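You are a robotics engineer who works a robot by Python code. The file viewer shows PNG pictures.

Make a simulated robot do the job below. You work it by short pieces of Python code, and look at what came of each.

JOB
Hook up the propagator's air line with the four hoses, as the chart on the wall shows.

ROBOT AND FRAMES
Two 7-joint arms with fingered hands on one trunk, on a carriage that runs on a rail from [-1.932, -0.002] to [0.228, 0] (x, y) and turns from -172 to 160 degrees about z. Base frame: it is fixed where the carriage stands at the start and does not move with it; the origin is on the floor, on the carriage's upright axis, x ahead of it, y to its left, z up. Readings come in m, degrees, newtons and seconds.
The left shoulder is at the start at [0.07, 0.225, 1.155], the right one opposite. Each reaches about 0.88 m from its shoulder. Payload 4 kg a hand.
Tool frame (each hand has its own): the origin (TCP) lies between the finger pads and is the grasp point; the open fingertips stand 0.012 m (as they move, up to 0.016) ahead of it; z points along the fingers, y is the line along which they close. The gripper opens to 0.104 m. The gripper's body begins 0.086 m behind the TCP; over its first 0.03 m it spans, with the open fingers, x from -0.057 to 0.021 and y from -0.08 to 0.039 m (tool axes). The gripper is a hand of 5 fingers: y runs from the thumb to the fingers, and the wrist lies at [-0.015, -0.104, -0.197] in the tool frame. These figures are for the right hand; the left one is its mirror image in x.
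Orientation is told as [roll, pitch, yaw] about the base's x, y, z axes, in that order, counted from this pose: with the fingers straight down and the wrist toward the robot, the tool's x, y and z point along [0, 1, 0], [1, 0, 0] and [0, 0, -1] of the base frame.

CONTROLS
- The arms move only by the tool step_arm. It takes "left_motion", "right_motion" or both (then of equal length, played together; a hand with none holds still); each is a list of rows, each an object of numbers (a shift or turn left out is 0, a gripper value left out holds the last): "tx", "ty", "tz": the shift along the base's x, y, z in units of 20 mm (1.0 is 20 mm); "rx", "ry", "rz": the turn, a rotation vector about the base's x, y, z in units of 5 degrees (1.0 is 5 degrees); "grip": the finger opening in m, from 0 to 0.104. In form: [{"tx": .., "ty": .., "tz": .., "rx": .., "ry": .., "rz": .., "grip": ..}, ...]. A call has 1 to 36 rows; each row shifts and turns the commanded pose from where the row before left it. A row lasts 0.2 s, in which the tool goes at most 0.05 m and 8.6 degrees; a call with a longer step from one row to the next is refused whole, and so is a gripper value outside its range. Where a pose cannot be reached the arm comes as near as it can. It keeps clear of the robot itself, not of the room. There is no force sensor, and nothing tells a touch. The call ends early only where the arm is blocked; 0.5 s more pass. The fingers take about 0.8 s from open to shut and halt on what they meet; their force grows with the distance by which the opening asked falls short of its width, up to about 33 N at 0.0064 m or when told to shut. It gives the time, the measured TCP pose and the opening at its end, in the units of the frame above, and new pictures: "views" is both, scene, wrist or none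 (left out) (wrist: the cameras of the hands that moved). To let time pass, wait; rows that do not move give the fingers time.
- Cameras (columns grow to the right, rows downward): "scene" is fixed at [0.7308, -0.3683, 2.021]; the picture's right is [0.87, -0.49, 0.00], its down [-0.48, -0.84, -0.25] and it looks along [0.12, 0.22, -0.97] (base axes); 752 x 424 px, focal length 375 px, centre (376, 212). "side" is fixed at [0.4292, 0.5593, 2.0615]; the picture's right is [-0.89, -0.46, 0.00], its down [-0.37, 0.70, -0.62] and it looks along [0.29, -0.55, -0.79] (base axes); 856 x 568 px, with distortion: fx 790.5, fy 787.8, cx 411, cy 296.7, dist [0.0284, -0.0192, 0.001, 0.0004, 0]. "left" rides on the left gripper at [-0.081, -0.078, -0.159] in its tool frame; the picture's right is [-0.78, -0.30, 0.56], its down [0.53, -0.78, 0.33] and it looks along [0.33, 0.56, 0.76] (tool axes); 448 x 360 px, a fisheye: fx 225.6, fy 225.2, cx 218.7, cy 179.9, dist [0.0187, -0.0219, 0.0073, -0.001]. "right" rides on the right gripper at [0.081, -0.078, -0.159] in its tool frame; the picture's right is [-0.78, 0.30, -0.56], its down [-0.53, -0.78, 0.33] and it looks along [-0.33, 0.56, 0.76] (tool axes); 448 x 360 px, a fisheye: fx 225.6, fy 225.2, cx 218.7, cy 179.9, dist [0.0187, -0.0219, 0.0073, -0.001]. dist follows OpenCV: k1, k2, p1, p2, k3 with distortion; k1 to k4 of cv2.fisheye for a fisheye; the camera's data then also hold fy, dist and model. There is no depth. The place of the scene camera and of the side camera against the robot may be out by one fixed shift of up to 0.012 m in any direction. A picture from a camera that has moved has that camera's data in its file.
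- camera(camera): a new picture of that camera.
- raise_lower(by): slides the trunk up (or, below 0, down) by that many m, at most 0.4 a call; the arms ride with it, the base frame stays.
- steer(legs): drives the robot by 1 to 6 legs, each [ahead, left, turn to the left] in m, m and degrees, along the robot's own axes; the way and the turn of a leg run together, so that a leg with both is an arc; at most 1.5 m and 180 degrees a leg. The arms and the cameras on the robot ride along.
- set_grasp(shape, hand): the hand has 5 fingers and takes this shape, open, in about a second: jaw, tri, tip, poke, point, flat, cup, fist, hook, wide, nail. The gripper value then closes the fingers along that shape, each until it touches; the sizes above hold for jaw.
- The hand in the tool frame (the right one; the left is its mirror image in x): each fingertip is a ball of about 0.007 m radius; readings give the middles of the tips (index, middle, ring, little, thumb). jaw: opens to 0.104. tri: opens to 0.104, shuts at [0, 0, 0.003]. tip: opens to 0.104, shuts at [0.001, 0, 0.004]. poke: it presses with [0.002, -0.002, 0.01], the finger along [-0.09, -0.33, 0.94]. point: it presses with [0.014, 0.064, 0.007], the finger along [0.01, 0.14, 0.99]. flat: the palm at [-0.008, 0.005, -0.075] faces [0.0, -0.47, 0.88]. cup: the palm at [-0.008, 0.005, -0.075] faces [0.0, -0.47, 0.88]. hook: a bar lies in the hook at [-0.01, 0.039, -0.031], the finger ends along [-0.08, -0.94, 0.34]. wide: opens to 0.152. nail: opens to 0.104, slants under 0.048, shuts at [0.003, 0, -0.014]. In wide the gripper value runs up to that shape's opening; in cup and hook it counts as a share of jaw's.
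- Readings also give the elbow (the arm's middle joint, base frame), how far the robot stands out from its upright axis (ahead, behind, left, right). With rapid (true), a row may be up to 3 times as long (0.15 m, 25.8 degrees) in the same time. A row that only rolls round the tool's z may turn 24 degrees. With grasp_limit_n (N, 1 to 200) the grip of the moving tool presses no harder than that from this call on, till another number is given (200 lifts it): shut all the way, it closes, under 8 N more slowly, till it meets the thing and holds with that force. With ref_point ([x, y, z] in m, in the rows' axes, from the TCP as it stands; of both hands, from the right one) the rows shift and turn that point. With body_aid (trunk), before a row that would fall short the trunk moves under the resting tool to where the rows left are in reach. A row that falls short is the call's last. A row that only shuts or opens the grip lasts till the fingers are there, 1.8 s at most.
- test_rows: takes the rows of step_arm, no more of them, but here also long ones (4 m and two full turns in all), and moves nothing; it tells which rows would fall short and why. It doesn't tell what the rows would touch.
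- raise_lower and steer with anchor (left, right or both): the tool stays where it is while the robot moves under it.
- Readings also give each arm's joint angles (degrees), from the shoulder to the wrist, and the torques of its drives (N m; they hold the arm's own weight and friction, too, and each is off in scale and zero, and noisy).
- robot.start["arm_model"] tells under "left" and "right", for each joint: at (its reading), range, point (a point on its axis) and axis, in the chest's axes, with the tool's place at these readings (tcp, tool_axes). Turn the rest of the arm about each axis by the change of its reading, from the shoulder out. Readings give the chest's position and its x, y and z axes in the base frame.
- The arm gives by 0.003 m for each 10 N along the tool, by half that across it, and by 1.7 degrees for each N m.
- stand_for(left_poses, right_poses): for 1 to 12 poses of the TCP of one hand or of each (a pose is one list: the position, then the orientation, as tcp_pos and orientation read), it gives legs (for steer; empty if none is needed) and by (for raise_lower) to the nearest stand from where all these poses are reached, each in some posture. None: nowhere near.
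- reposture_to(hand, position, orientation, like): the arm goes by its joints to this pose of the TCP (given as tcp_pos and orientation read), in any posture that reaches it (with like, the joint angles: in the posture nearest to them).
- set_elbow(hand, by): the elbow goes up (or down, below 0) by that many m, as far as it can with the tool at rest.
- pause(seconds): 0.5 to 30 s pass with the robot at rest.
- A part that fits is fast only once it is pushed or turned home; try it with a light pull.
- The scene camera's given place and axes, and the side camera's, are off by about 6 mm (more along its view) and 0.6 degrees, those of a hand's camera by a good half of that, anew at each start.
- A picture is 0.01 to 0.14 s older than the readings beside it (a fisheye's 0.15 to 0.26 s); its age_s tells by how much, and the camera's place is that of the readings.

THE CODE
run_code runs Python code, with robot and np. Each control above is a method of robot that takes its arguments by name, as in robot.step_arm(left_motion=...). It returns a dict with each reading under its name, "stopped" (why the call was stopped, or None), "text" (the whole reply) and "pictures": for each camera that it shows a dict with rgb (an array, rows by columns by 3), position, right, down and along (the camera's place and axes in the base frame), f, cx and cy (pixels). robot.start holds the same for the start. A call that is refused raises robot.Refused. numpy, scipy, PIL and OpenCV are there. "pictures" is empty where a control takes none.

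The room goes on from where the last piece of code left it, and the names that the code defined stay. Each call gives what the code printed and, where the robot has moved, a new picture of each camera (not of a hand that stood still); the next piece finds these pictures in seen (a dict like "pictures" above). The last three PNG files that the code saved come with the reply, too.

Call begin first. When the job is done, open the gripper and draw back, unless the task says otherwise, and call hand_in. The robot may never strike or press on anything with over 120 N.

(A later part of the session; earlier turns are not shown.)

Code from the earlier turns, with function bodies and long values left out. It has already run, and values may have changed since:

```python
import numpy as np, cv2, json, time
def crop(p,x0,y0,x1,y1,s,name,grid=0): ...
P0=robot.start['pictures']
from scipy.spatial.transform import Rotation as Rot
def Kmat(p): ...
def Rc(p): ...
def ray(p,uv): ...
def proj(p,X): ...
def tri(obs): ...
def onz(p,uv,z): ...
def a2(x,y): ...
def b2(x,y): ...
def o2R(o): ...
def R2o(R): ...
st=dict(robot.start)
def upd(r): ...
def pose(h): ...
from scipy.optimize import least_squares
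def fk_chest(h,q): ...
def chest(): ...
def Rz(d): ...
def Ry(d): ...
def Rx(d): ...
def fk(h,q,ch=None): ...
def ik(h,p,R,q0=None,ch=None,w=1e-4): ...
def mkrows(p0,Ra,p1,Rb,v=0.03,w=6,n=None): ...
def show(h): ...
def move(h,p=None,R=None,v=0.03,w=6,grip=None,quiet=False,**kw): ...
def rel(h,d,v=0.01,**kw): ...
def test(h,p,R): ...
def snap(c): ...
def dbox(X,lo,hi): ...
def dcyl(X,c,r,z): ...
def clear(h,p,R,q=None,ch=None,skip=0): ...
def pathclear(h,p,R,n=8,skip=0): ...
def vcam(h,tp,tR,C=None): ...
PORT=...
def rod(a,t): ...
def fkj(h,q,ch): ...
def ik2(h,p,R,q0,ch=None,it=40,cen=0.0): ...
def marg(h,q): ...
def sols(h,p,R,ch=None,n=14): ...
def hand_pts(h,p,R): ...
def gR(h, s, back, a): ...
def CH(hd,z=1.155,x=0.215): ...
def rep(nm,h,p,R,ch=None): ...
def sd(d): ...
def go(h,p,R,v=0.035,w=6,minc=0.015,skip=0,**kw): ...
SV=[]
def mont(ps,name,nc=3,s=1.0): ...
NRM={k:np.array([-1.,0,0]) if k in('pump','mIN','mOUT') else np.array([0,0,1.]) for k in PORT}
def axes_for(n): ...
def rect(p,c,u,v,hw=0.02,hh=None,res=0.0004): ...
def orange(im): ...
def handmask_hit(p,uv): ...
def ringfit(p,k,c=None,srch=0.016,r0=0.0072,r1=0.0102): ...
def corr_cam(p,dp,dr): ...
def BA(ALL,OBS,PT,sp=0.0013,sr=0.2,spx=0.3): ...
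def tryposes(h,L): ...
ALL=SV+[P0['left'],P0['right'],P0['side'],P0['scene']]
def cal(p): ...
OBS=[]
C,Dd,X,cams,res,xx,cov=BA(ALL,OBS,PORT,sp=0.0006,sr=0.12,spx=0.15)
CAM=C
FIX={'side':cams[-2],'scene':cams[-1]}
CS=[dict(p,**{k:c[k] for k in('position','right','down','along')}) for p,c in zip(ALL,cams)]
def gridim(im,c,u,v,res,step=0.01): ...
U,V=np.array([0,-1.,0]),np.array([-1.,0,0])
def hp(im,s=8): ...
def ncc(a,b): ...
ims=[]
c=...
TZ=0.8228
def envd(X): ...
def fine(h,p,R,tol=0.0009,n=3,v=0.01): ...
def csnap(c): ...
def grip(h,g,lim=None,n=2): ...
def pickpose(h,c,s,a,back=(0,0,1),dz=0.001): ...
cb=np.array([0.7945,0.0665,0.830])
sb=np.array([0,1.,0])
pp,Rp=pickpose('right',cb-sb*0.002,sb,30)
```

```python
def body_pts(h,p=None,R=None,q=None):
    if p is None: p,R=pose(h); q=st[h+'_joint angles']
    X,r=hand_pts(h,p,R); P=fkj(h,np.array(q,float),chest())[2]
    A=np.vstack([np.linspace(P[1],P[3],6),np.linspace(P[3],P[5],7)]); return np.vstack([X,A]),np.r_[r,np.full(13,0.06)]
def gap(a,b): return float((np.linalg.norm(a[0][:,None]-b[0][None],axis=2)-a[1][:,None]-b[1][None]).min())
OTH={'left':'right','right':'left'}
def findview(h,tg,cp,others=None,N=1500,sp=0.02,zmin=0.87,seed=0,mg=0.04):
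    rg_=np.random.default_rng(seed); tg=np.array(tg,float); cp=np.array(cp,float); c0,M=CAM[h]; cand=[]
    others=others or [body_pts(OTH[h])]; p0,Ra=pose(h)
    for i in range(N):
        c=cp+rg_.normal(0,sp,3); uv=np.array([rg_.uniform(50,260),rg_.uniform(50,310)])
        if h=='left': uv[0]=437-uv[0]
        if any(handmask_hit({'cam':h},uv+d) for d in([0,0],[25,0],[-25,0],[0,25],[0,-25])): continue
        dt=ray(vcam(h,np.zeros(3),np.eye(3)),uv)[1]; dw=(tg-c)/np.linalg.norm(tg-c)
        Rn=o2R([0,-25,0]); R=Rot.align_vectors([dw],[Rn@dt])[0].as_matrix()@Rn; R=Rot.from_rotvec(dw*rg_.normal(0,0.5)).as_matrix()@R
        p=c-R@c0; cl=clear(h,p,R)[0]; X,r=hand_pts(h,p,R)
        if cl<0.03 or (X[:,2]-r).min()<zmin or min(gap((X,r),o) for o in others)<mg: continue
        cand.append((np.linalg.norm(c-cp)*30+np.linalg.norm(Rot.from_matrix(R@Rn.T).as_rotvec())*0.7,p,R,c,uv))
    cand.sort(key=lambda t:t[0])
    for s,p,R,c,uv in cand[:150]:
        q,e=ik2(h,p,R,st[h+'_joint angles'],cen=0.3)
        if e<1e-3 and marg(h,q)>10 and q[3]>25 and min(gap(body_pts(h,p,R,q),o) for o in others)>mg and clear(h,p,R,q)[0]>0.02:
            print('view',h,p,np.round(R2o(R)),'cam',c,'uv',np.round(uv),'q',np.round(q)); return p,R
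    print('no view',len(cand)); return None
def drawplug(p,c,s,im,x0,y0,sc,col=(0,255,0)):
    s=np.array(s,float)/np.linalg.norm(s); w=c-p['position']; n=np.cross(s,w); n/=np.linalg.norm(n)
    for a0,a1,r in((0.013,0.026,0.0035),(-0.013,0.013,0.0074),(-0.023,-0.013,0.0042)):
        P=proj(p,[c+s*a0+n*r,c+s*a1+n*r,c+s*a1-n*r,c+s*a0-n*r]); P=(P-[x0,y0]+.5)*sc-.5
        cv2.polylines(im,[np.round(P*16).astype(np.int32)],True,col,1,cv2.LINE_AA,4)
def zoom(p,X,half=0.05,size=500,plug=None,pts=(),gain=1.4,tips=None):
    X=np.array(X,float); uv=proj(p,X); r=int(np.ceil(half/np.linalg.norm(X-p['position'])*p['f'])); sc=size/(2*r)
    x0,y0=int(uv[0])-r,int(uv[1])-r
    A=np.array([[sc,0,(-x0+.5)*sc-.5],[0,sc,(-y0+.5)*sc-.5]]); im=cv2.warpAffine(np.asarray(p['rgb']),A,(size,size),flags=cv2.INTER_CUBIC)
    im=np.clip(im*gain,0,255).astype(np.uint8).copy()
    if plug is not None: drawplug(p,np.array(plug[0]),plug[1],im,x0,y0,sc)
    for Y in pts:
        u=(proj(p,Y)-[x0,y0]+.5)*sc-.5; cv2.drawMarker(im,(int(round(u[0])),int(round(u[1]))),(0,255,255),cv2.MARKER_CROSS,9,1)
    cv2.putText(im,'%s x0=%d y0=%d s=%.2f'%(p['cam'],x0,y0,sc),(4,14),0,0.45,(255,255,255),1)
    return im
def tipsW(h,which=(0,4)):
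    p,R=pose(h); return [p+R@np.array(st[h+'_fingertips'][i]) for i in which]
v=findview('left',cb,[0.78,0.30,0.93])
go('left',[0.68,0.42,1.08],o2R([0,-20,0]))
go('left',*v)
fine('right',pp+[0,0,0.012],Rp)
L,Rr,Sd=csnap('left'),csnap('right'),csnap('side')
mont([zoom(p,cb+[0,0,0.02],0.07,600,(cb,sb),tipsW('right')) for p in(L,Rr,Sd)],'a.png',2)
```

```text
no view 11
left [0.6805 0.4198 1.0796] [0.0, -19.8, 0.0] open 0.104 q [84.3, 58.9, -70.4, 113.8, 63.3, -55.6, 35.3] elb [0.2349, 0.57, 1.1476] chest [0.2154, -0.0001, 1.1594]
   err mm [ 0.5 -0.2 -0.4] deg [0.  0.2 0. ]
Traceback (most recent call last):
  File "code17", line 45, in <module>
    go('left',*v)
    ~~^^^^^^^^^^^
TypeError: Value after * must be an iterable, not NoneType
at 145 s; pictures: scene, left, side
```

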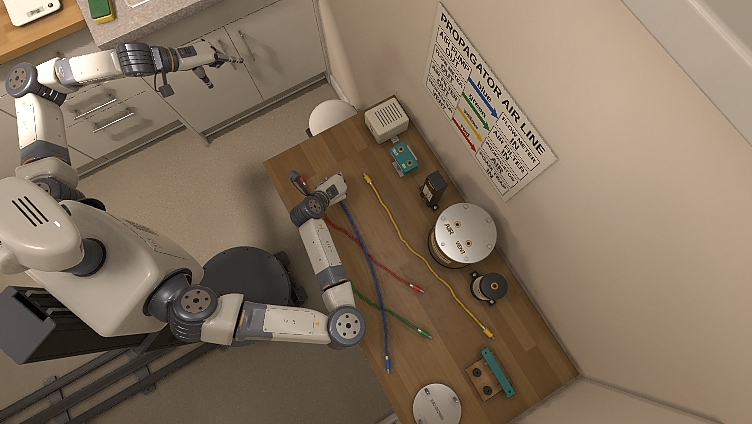

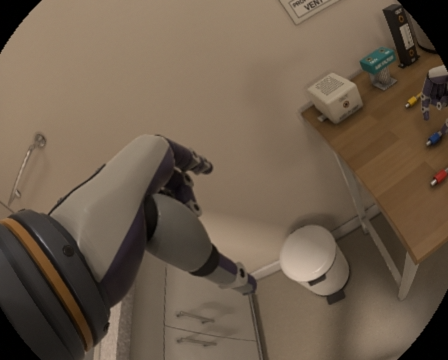

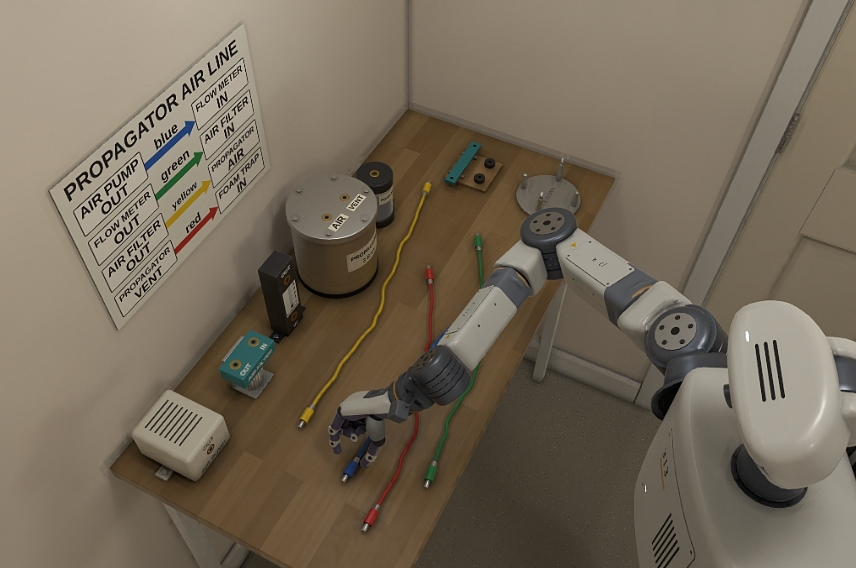

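```python
v=findview('left',cb,[0.72,0.30,0.97],zmin=0.86,sp=0.03)
go('left',*v)
fine('right',pp+[0,0,0.012],Rp)
L,Rr,Sd=csnap('left'),csnap('right'),csnap('side')
mont([zoom(p,cb+[0,0,0.02],0.07,600,(cb,sb),tipsW('right')) for p in(L,Rr,Sd)],'a.png',2)
```

```text
view left [0.866  0.2013 0.8927] [-38. -39. -19.] cam [0.7153 0.2885 0.9781] uv [361. 237.] q [ 50.   3. -34.  47. 108. -52. -55.]
left [0.8628 0.2026 0.8926] [-37.6, -39.3, -19.0] open 0.104 q [53.2, 7.7, -47.3, 48.2, 123.4, -46.7, -58.6] elb [0.4231, 0.3824, 0.9701] chest [0.2153, -0.0003, 1.1593]
   err mm [-3.2  1.3 -0.1] deg [-0.21 -0.48 -0.12]
fine right [0.7947 0.0627 0.8469] err [ 0.2 -0.3  1.3] [ 0.4 -0.  -0.1] q [50.1, 58.9, -70.9, 118.9, 25.1, -58.3, 106.4]
at 150 s; pictures: scene, right, left, side, a.png
```

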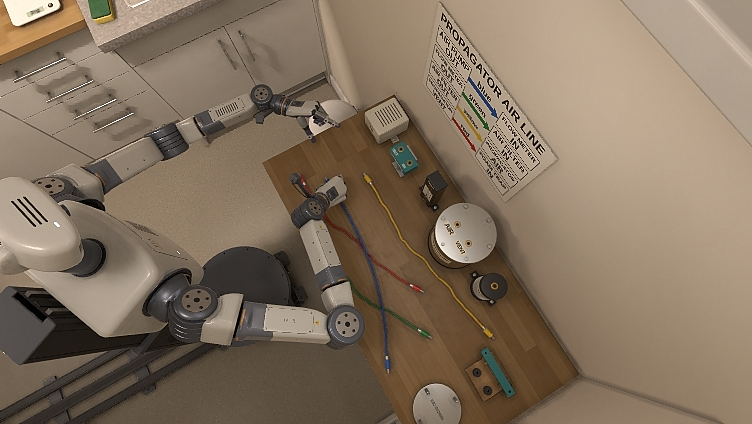

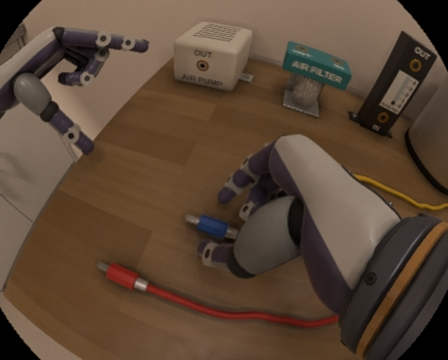

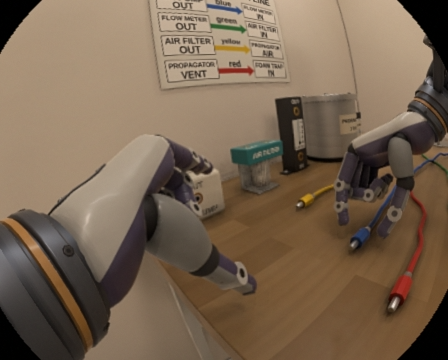

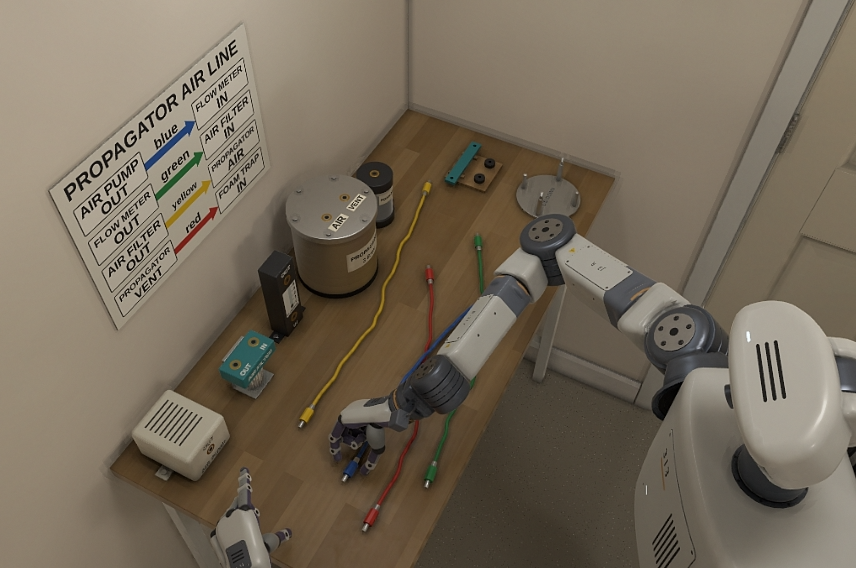

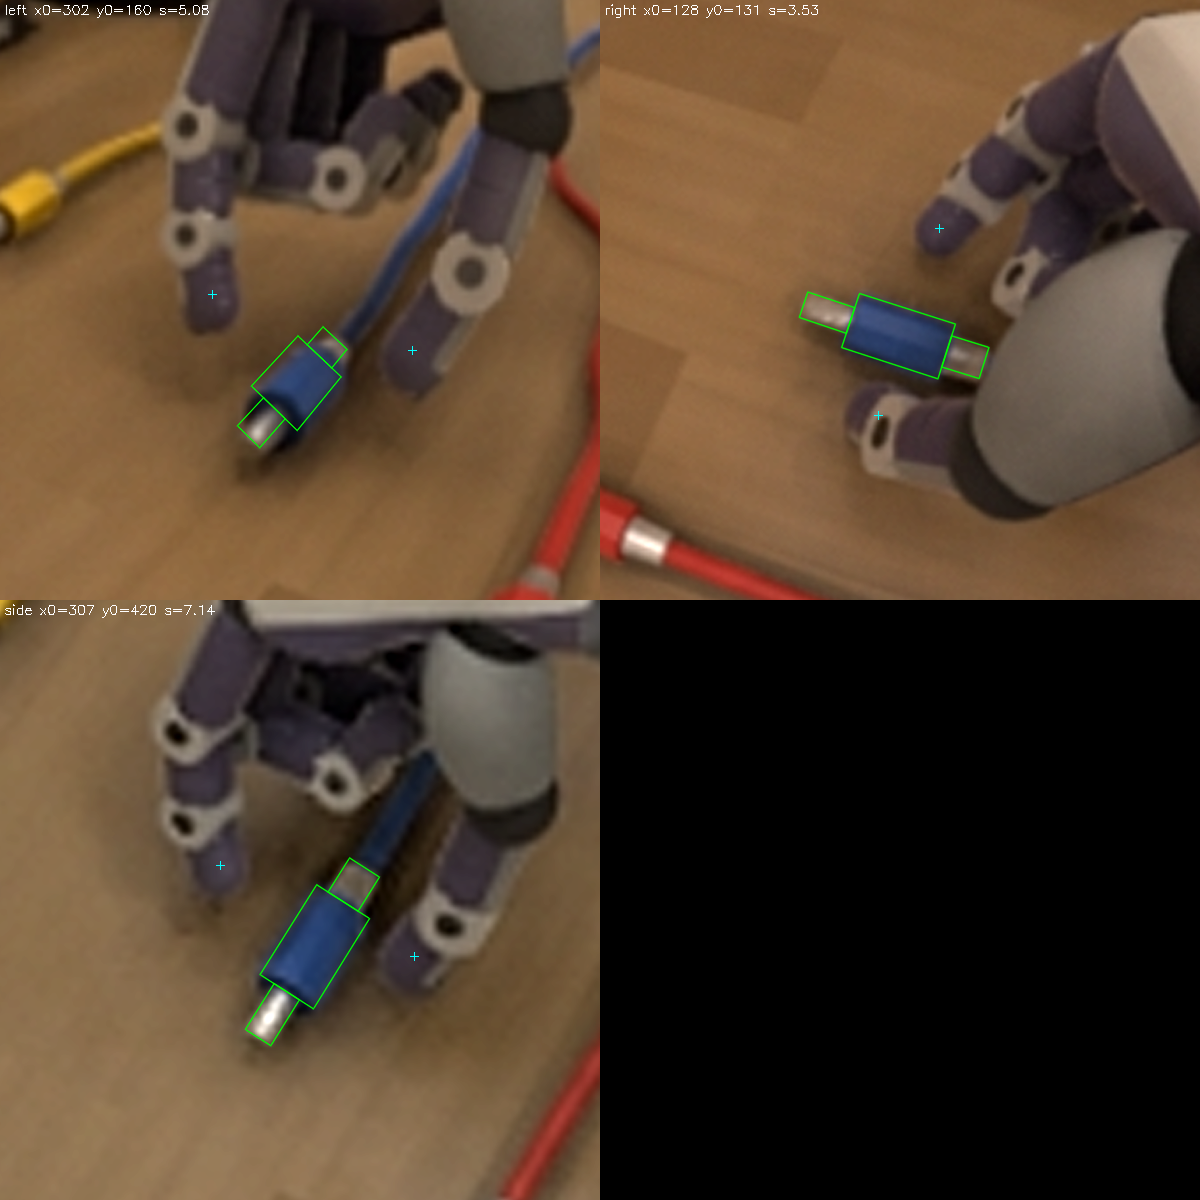

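```python
move('right',pp+[0,0,0.004],Rp,v=0.005,grip=0.028,quiet=True)
fine('right',pp,Rp,v=0.003,n=2)
print(tipsW('right'))
grip('right',0.0,lim=10); grip('right',0.0,lim=200)
show('right')
L,Rr,Sd=csnap('left'),csnap('right'),csnap('side')
mont([zoom(p,cb+[0,0,0.01],0.05,450,(cb,sb),tipsW('right')) for p in(L,Rr,Sd)],'a.png',3)
```

```text
fine right [0.7934 0.0637 0.8328] err [-1.1  0.7 -0.8] [-0.   0.2  0.1] q [48.7, 58.3, -71.2, 117.9, 23.7, -57.6, 106.6]
[array([0.8144, 0.0669, 0.8299]), array([0.7716, 0.0649, 0.83  ])]
right opening 0.0143 tips [0.0005, 0.0127, 0.0024] [-0.0086, -0.0043, -0.0562] [-0.0009, -0.0125, 0.002]
right opening 0.01 tips [0.0028, 0.0098, 0.0028] [-0.0078, -0.0026, -0.0578] [-0.002, -0.008, 0.0008]
right [0.7934 0.0646 0.8361] [30.2, -0.2, 0.2] open 0.01 q [48.7, 58.3, -71.0, 118.0, 23.4, -57.4, 106.7] elb [0.6323, -0.3617, 1.0381] chest [0.2149, -0.0006, 1.1594]
at 156 s; pictures: scene, right, side, a.png
```

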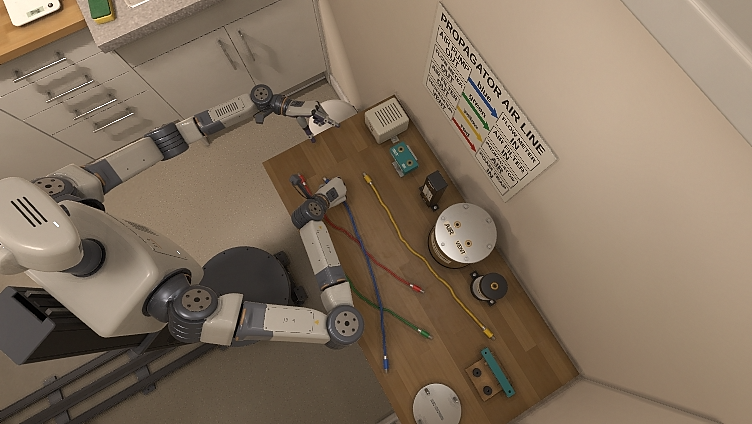

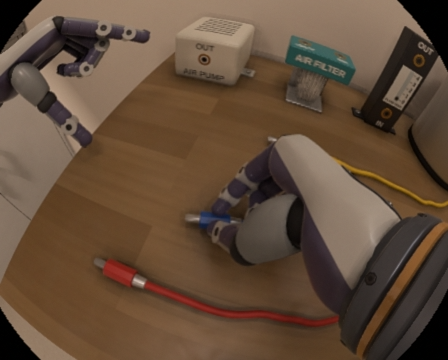

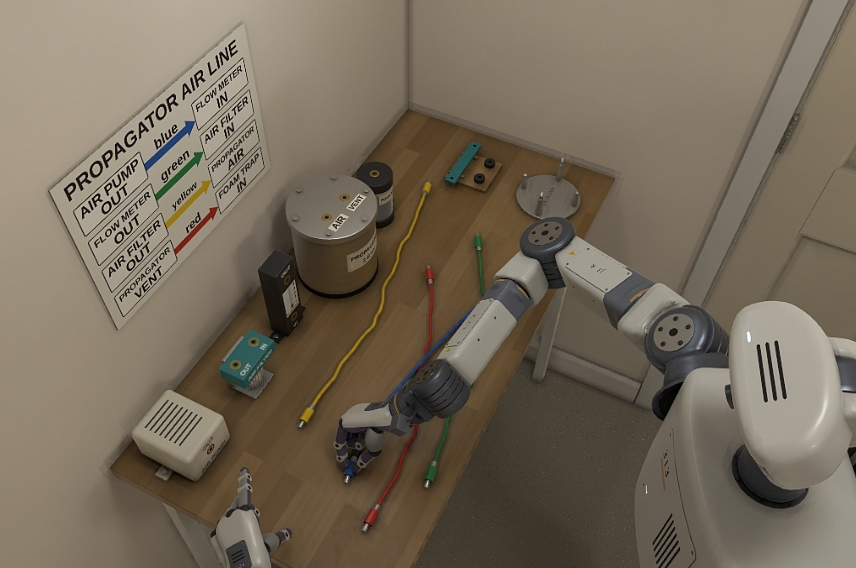

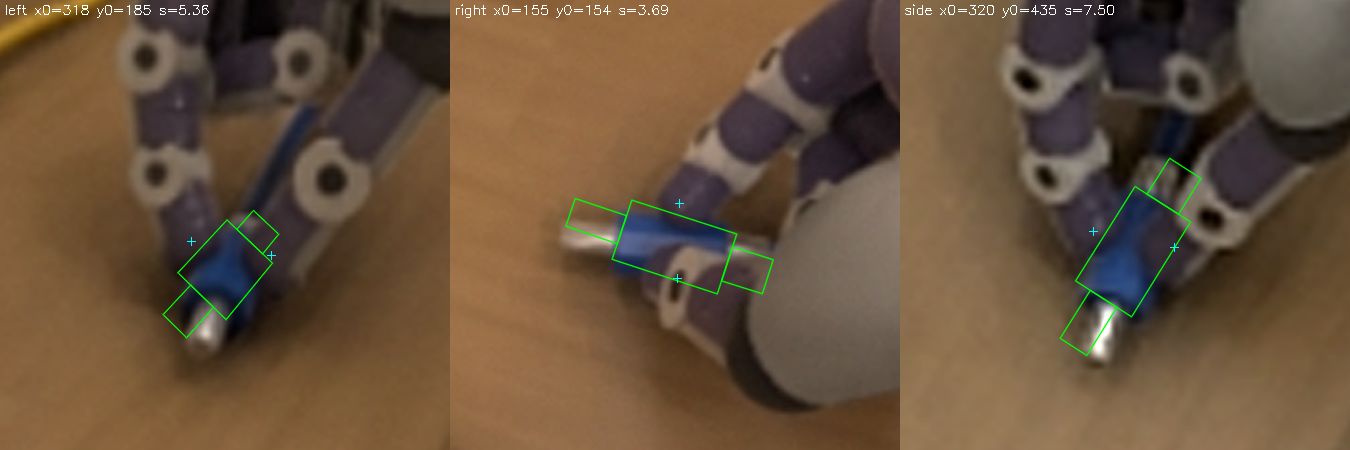

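```python
grip('right',0.034)
move('right',pp+[0,0,0.03],Rp,v=0.01)
def colness(im,col):
    f=np.asarray(im).astype(np.float32); r,g,b=f[...,0],f[...,1],f[...,2]; s=r+g+b+25
    if col=='blue': v=(b-r)/s; lo,hi=-0.02,0.2
    elif col=='green': v=(g-r)/s; lo,hi=-0.08,0.12
    elif col=='red': v=(r-2*g+b*1.0)/s; lo,hi=0.06,0.36
    elif col=='yellow': v=(g-b)/s+0.5*(g-r)/s; lo,hi=0.10,0.24
    return np.clip((v-lo)/(hi-lo),0,1)
def perp(s):
    a=np.cross(s,[0,0,1.]) if abs(s[2])<0.9 else np.cross(s,[1.,0,0]); a/=np.linalg.norm(a); return a,np.cross(s,a)
ANG=np.linspace(0,2*np.pi,24,endpoint=False)
def cylpts(c,s,a0,a1,r):
    a,b=perp(s); ring=r*(np.cos(ANG)[:,None]*a+np.sin(ANG)[:,None]*b); return np.vstack([c+s*a0+ring,c+s*a1+ring])
from scipy.spatial import ConvexHull
def sdist(P,G):
    e=ConvexHull(P).equations; return (G@e[:,:2].T+e[:,2]).max(1)
def fingercaps(p,h):
    s_=p['st']; tp=np.array(s_[h+'_tcp_pos']); R=o2R(s_[h+'_orientation']); T=np.array(s_[h+'_fingertips']); m=-1 if h=='left' else 1
    caps=[(T[0],T[0]+[0,0.012,-0.04],0.010),(T[4],T[4]+[0,-0.03,-0.028],0.0115),(T[4]+[0,-0.03,-0.028],np.array([0,-0.035,-0.08]),0.019),(np.array([-0.01*m,0.0,-0.05]),np.array([-0.04*m,0.01,-0.055]),0.018)]
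    if s_[h+'_shape']=='tri': caps.append((T[1],T[1]+[0,0.012,-0.04],0.010))
    return [(tp+R@a,tp+R@b,r) for a,b,r in caps]
def fitplug(views,col,c,s,table=False,hand=None,it=2,verbose=True):
    c=np.array(c,float); s=np.array(s,float); s/=np.linalg.norm(s)
    for rnd in range(it):
        D=[]
        for p in views:
            uv=proj(p,c); k=p['f']/np.linalg.norm(c-p['position']); r=int(0.034*k)+3; H,W=p['rgb'].shape[:2]
            xs=np.arange(max(0,int(uv[0])-r),min(W,int(uv[0])+r+1)); ys=np.arange(max(0,int(uv[1])-r),min(H,int(uv[1])+r+1))
            G=np.stack(np.meshgrid(xs,ys),-1).reshape(-1,2); cv=colness(p['rgb'],col)[G[:,1],G[:,0]]; G=G.astype(float)
            near=sdist(proj(p,cylpts(c,s,-0.013,0.013,0.0073)),G)<(0.008 if rnd==0 else 0.004)*k
            near&=sdist(proj(p,cylpts(c,s,-0.05,-0.0235,0.005)),G)>0
            occ=np.zeros(len(G),bool)
            if hand:
                for a,b,rr in fingercaps(p,hand):
                    d=(b-a)/np.linalg.norm(b-a); occ|=sdist(proj(p,cylpts(a,d,-rr*0.9,np.linalg.norm(b-a),rr)),G)<0
            D.append((p,G[near],cv[near],occ[near],k))
        a,b=perp(s)
        def un(x):
            if table: cc=c+[x[0],x[1],0]; ss=s+a*x[2]*50
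            else: cc=c+x[:3]; ss=s+a*x[3]*50+b*x[4]*50
            return cc,ss/np.linalg.norm(ss)
        def f(x):
            cc,ss=un(x); out=[]
            for p,G,cv,occ,k in D:
                sg=lambda d:1/(1+np.exp(np.clip(d/0.45,-30,30)))
                m=sg(sdist(proj(p,cylpts(cc,ss,-0.013,0.013,0.0073)),G))
                if (p['position']-cc)@ss>0: m=m*(1-sg(sdist(proj(p,cylpts(cc,ss,0.013,0.0255,0.0035)),G)))
                else: m=m*(1-sg(sdist(proj(p,cylpts(cc,ss,-0.023,-0.013,0.0042)),G)))
                e=m-cv; out.append(np.where(occ,np.minimum(e,0)*(cv>0.6),e))
            return np.concatenate(out+[x*30])
        so=least_squares(f,np.zeros(3 if table else 5),x_scale=1e-3,diff_step=None,max_nfev=30,loss='soft_l1',f_scale=0.4); c,s=un(so.x)
    if verbose: print('plug',col,c,s,'tip',c+s*0.0255)
    return c,s
L,Rr,Sd=csnap('left'),csnap('right'),csnap('side')
cb,sb=fitplug([L,Rr,Sd],'blue',cb,sb,hand='right')
mont([zoom(p,cb,0.045,450,(cb,sb),tipsW('right')) for p in(L,Rr,Sd)],'a.png',3)
```

```text
right opening 0.0362 tips [0.0001, 0.0243, 0.0045] [-0.0095, -0.004, -0.0475] [-0.0003, -0.0251, 0.0033]
right [0.7948 0.0635 0.8636] [29.9, 0.1, 0.1] open 0.0362 q [52.6, 59.5, -70.8, 120.1, 28.0, -60.0, 105.3] elb [0.6358, -0.3632, 1.0505] chest [0.2145, -0.0005, 1.1596]
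   err mm [0.3 0.5 0. ] deg [-0.1  0.1  0.1]
plug blue [0.7917 0.0704 0.8262] [-0.0615  0.9898  0.1284] tip [0.7901 0.0956 0.8294]
at 159 s; pictures: scene, right, side, a.png
```

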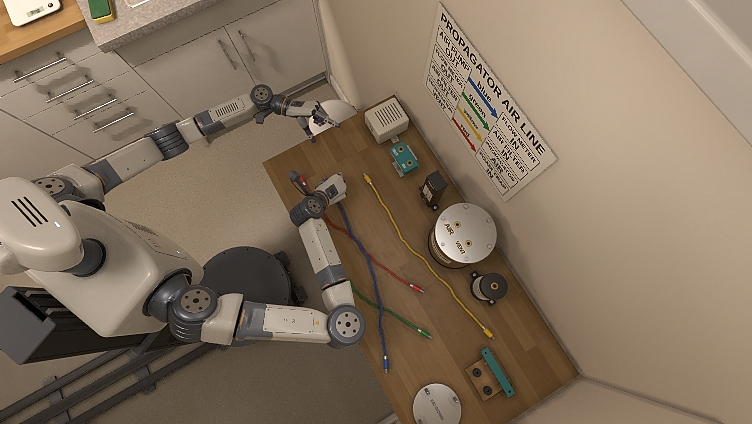

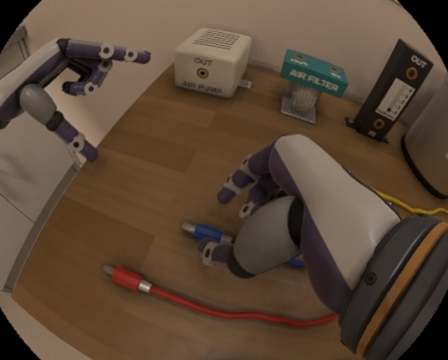

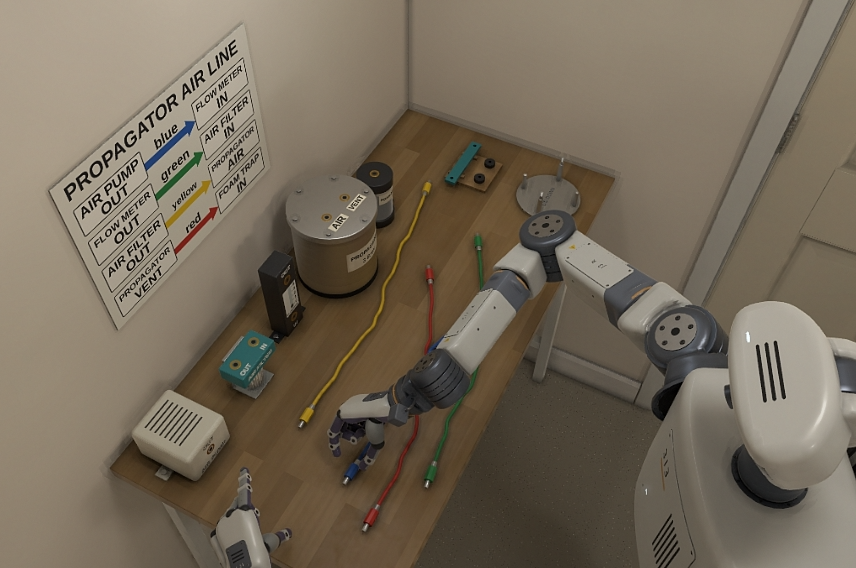

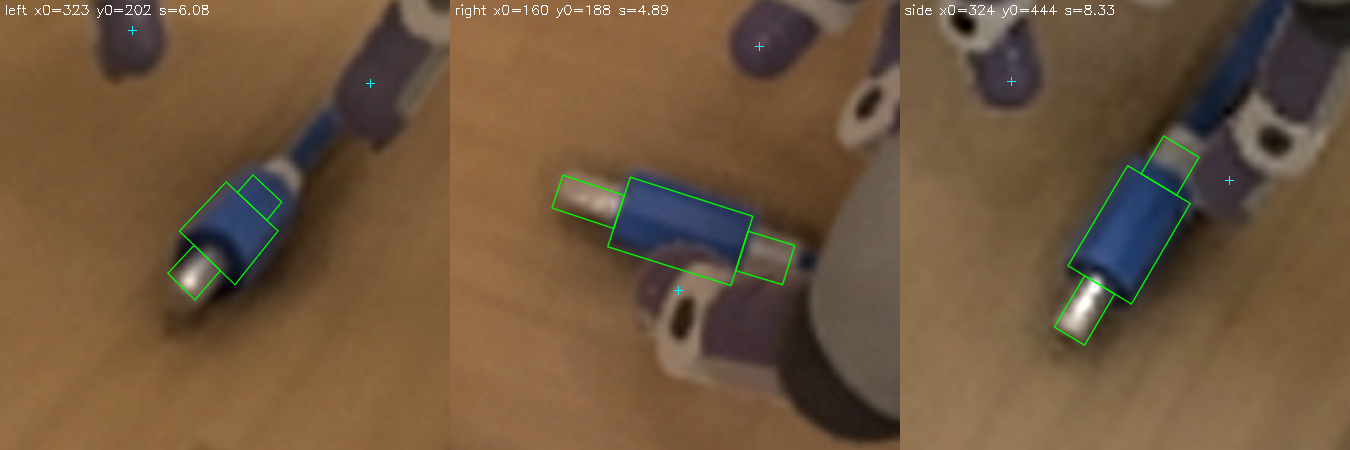

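```python
cb[2]=0.830; sb[2]=0
cb,sb=fitplug([L,Rr,Sd],'blue',cb,sb,table=True,hand='right')
pp,Rp=pickpose('right',cb-sb*0.002,sb,30,dz=0.0)
move('right',pp+[0,0,0.012],Rp,v=0.01,grip=0.028,quiet=True); fine('right',pp+[0,0,0.004],Rp,v=0.004,n=2)
fine('right',pp,Rp,v=0.003,n=1,tol=0)
grip('right',0.0,lim=6); grip('right',0.0,lim=12); show('right')
A=[csnap('left'),csnap('right'),csnap('side')]
ims=[zoom(p,cb,0.045,450,(cb,sb),tipsW('right')) for p in A]
p1,_=pose('right'); rel('right',[0,0,0.04],v=0.008); show('right'); print(st['right_opening'],st['right_fingertips'])
c2=cb+pose('right')[0]-p1
B=[csnap('left'),csnap('right'),csnap('side')]
ims+=[zoom(p,c2,0.045,450,(c2,sb),tipsW('right')) for p in B]
mont(ims,'a.png',3)
```

```text
plug blue [0.7903 0.0694 0.83  ] [-0.0521  0.9986  0.    ] tip [0.789  0.0949 0.83  ]
fine right [0.791  0.0636 0.8381] err [ 0.5 -2.4  1.5] [ 0.1 -0.2  0.1] q [49.6, 59.4, -71.7, 118.2, 25.3, -54.8, 103.9]
fine right [0.79   0.0654 0.8315] err [-0.5 -0.6 -1.1] [-0.1 -0.1  0.1] q [49.2, 58.7, -71.9, 117.6, 24.9, -55.0, 103.9]
right opening 0.0135 tips [0.0009, 0.0131, 0.0034] [-0.0085, -0.0025, -0.0518] [0.0015, -0.0138, 0.0024]
right opening 0.0134 tips [0.0009, 0.0122, 0.0044] [-0.0089, -0.0021, -0.0568] [0.0009, -0.013, 0.0029]
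right [0.7899 0.0651 0.8312] [29.9, -0.1, 3.1] open 0.0134 q [49.2, 58.7, -71.9, 117.6, 24.9, -55.0, 103.9] elb [0.6301, -0.3652, 1.0414] chest [0.2145, -0.0005, 1.1597]
right [0.7898 0.0654 0.872 ] [29.9, -0.1, 3.1] open 0.0133 q [54.1, 60.5, -71.3, 121.0, 30.6, -58.6, 102.4] elb [0.6359, -0.3675, 1.0569] chest [0.2146, -0.0005, 1.1594]
0.0133 [[0.0009, 0.0122, 0.0044], [-0.0083, -0.0013, -0.0584], [-0.0255, -0.0053, -0.0639], [-0.0367, -0.0064, -0.0702], [-0.0009, -0.0132, 0.0031]]
at 167 s; pictures: scene, right, side, a.png
```

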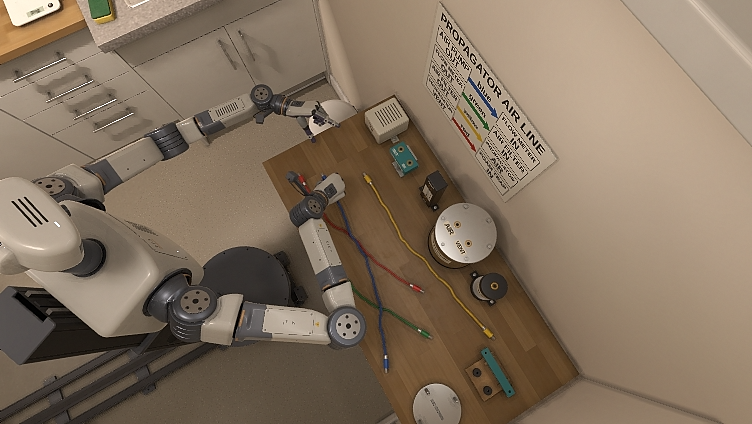

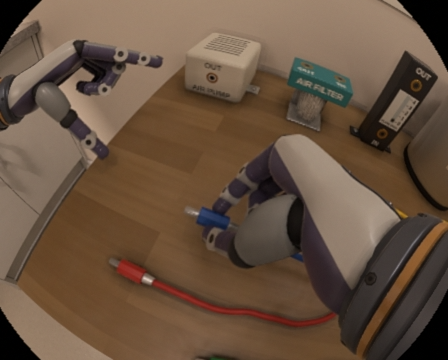

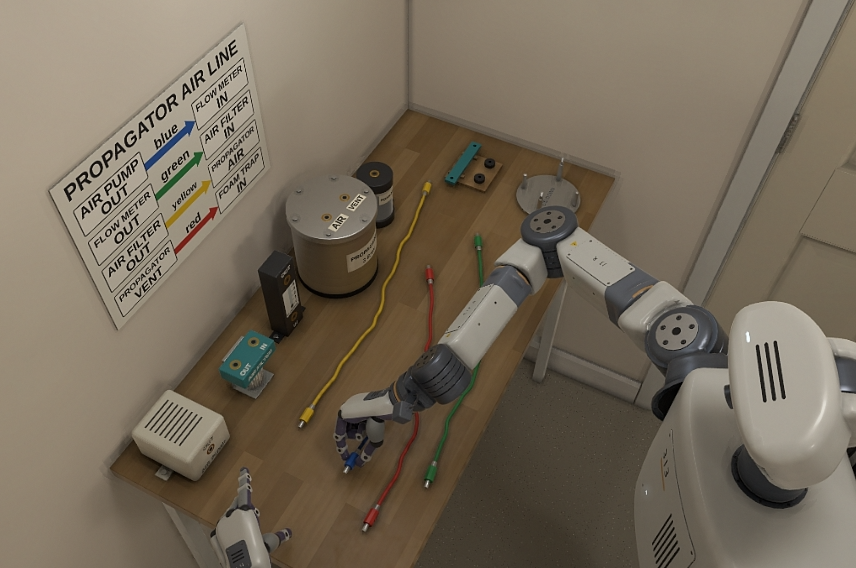

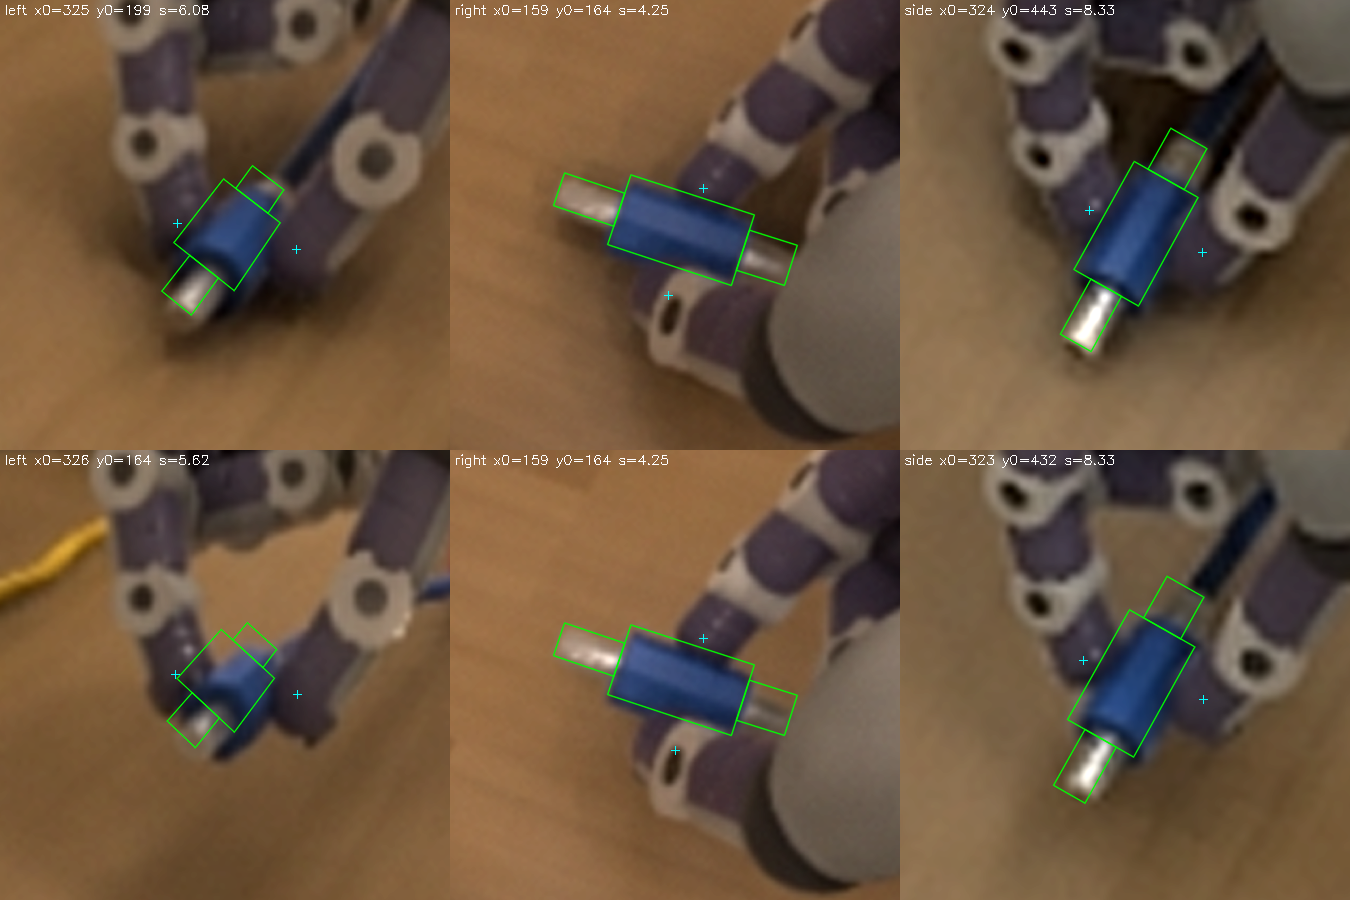

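```python
def intool(h,c,s):
    p,R=pose(h); return R.T@(np.array(c)-p),R.T@np.array(s)
def inworld(h,G):
    p,R=pose(h); return p+R@G[0],R@G[1]
TIP=0.0255
def inspose(G,k,d,Rnom):
    # tool pose that puts the stem tip d before port k, stem along the port axis, nearest to Rnom
    n=-NRM[k]; R=Rot.align_vectors([n],[Rnom@G[1]])[0].as_matrix()@Rnom
    return PORT[k]-n*d-R@(G[0]+G[1]*TIP),R
G=intool('right',c2,sb); print(G)
def rollback(ro): return [0,np.sin(np.radians(ro)),np.cos(np.radians(ro))]
Rn=gR('right',[1,0,0],rollback(-50),30)
pi_,Ri=inspose(G,'pump',-0.013,Rn); q,e=ik2('right',pi_,Ri,st['right_joint angles'],cen=0.3); print(pi_,q,e,clear('right',pi_,Ri,q,skip=2))
oth=[body_pts('right',pi_,Ri,q),body_pts('right',pi_-[0.08,0,-0.03],Ri,q),body_pts('right')]
v=findview('left',PORT['pump']-[0.02,0,0],[0.80,0.37,0.93],others=oth,zmin=0.7,sp=0.03)
go('left',*v)
go('right',[0.86,0.10,0.90],gR('right',[1,1,0],[0.3,-0.3,1],30),v=0.015,w=4)
go('right',*inspose(G,'pump',0.025,Rn),v=0.015,w=4,minc=0.01)
def look(h,G,k=None,cams=('left','right','side'),half=0.04,size=450,name='a.png'):
    global V_
    V_=[csnap(c) for c in cams]; c,s=inworld(h,G); pts=[] if k is None else [PORT[k]]
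    mont([zoom(p,c+s*0.015,half,size,(c,s),pts) for p in V_],name,3); return c,s
look('right',G,'pump')
```

```text
(array([0.0031, 0.0007, 0.0032]), array([0.8669, 0.002 , 0.4985]))
[0.993  0.1558 0.8617] [ 50.9161   8.1574 -20.2893  61.9829  13.5511 -85.0662 149.6044] 1.0087797898985251e-07 (0.014, 'pump', 2)
view left [0.8991 0.3439 0.7754] [-40. -13.  17.] cam [0.7761 0.3503 0.9252] uv [381. 102.] q [ 55.   7. -48.  32.  99. -29. -21.]
Traceback (most recent call last):
  File "code22", line 17, in <module>
    go('left',*v)
    ~~^^^^^^^^^^^
  File "code8", line 4, in go
    if pc[0]<minc: raise Exception('path too near '+str(pc))
                   ^^^^^^^^^^^^^^^^^^^^^^^^^^^^^^^^^^^^^^^^^
Exception: path too near (0.008, 'table', 1)
at 167 s; pictures: none, as the robot has not moved
```

```python
def look(h,G,k=None,cams=('left','right','side'),half=0.04,size=450,name='a.png'):
    global V_
    V_=[csnap(c) for c in cams]; c,s=inworld(h,G); pts=[] if k is None else [PORT[k]]
    mont([zoom(p,c+s*0.015,half,size,(c,s),pts) for p in V_],name,3); return c,s
v=findview('left',PORT['pump']-[0.02,0,0],[0.78,0.37,0.96],others=oth,zmin=0.85,sp=0.03)
go('left',*v)
go('right',[0.86,0.10,0.90],gR('right',[1,1,0],[0.3,-0.3,1],30),v=0.015,w=4)
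go('right',*inspose(G,'pump',0.025,Rn),v=0.015,w=4,minc=0.01)
look('right',G,'pump')
```

```text
view left [0.9411 0.3798 0.8843] [ -9. -43. -12.] cam [0.7608 0.3628 0.9536] uv [373. 123.] q [ 58.   4. -26.  32. 102. -35. -75.]
left [0.9446 0.3797 0.8829] [-8.7, -42.4, -12.1] open 0.104 q [60.0, 6.9, -39.5, 31.2, 116.8, -31.4, -77.9] elb [0.4411, 0.3875, 1.002] chest [0.2165, 0.0001, 1.1584]
   err mm [ 3.5 -0.1 -1.4] deg [ 0.16  0.38 -0.09]
right [0.8605 0.1016 0.8998] [30.1, 23.2, -44.8] open 0.0134 q [59.8, 40.7, -61.1, 102.1, 42.1, -90.3, 136.1] elb [0.6774, -0.2612, 1.0304] chest [0.2165, 0.0004, 1.1586]
   err mm [ 0.5  1.6 -0.2] deg [0.21 0.08 0.16]
right [0.955  0.1543 0.8619] [29.9, 49.9, -90.0] open 0.0141 q [55.1, 22.8, -47.3, 73.8, 35.0, -83.8, 169.1] elb [0.668, -0.164, 0.9879] chest [0.2153, 0.0001, 1.1564]
   err mm [-0.  -1.5  0.2] deg [-0.1   0.09 -0.07]
at 178 s; pictures: scene, right, left, side, a.png
```

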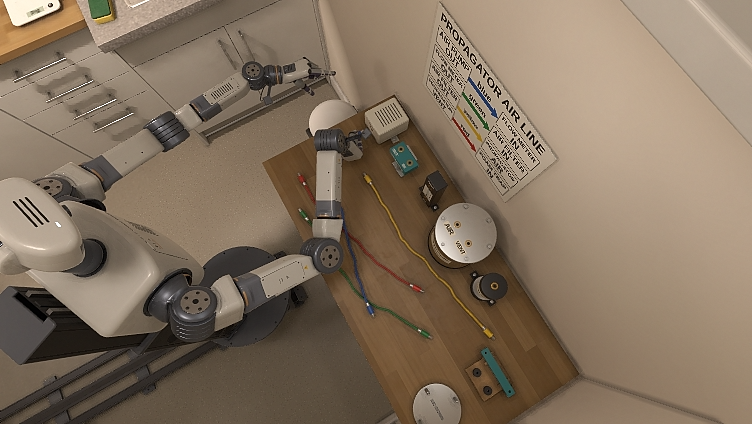

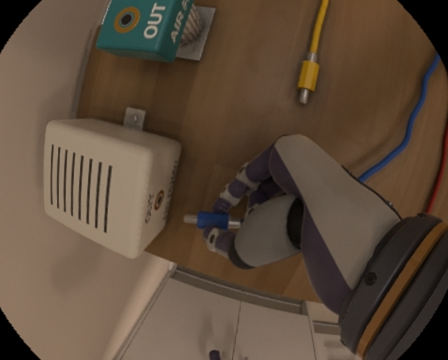

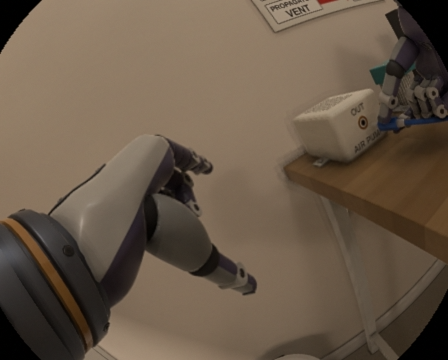

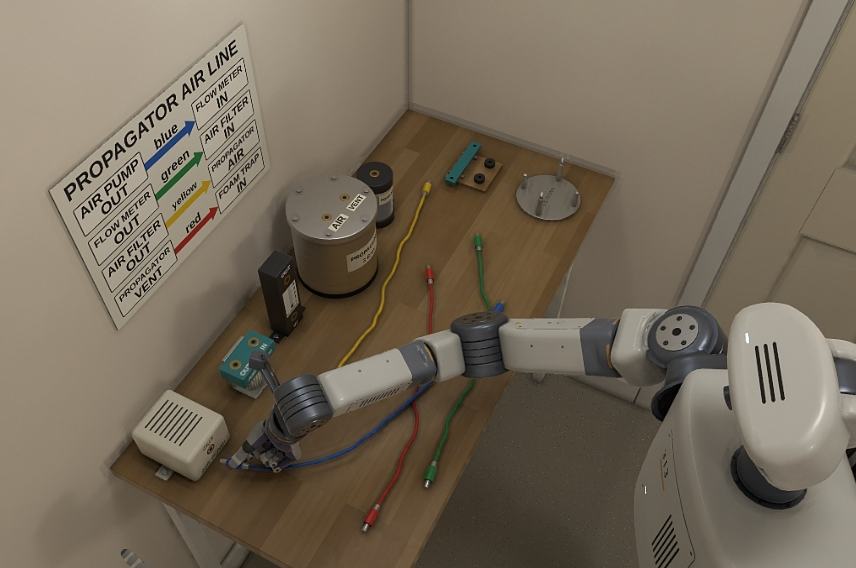

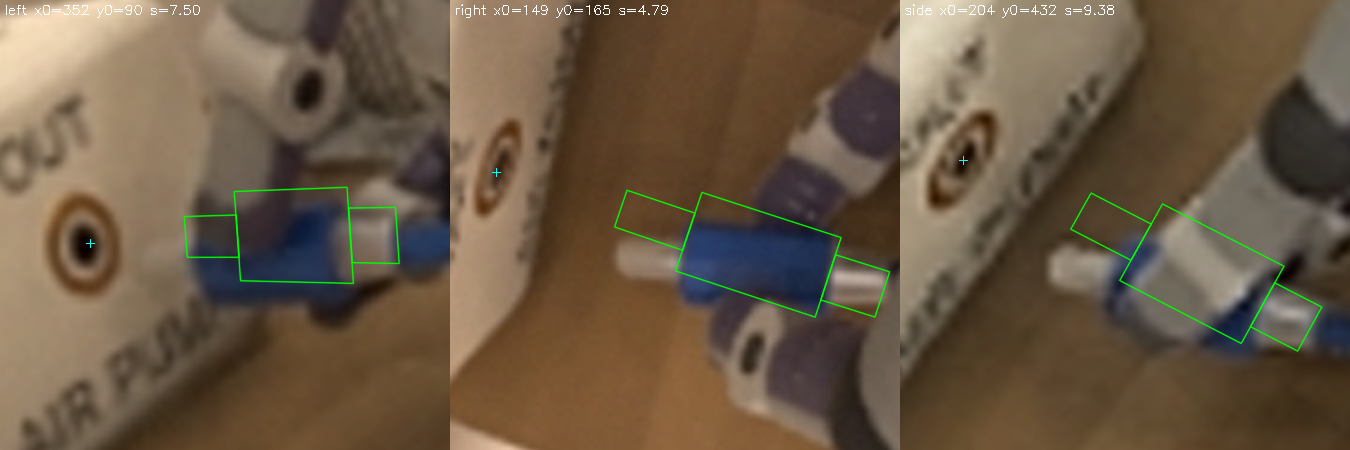

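```python
r=upd(robot.set_elbow(hand='right',by=-0.05)); show('right')
rel('right',[-0.01,0.06,0.01],v=0.015); rel('right',[0.01,-0.06,-0.01],v=0.015); show('right'); print(st['right_fingertips'],st['right_opening'])
c,s=look('right',G,'pump')
c,s=fitplug(V_,'blue',c,s,hand='right',it=3)
mont([zoom(p,c+s*0.015,0.04,450,(c,s),[PORT['pump']]) for p in V_]+[zoom(p,c+s*0.015,0.04,450) for p in V_],'a.png',3)
```

```text
right [0.9555 0.1547 0.862 ] [29.9, 49.9, -89.9] open 0.0141 q [46.3, 11.1, -24.5, 73.6, 16.1, -90.2, 155.3] elb [0.6306, -0.1176, 0.9417] chest [0.2163, -0.0004, 1.1593]
right [0.9545 0.1545 0.863 ] [29.9, 50.0, -89.9] open 0.0141 q [45.9, 10.2, -23.1, 73.7, 14.8, -90.6, 154.4] elb [0.6294, -0.1104, 0.9376] chest [0.2163, -0.0003, 1.1593]
[[0.0013, 0.0126, 0.0039], [-0.0083, -0.0013, -0.0584], [-0.0253, -0.0042, -0.0648], [-0.0367, -0.0064, -0.0702], [-0.0001, -0.0124, 0.0023]] 0.0141
plug blue [0.9588 0.1585 0.8594] [0.9717 0.1807 0.1523] tip [0.9836 0.1631 0.8633]
at 187 s; pictures: scene, side, a.png
```

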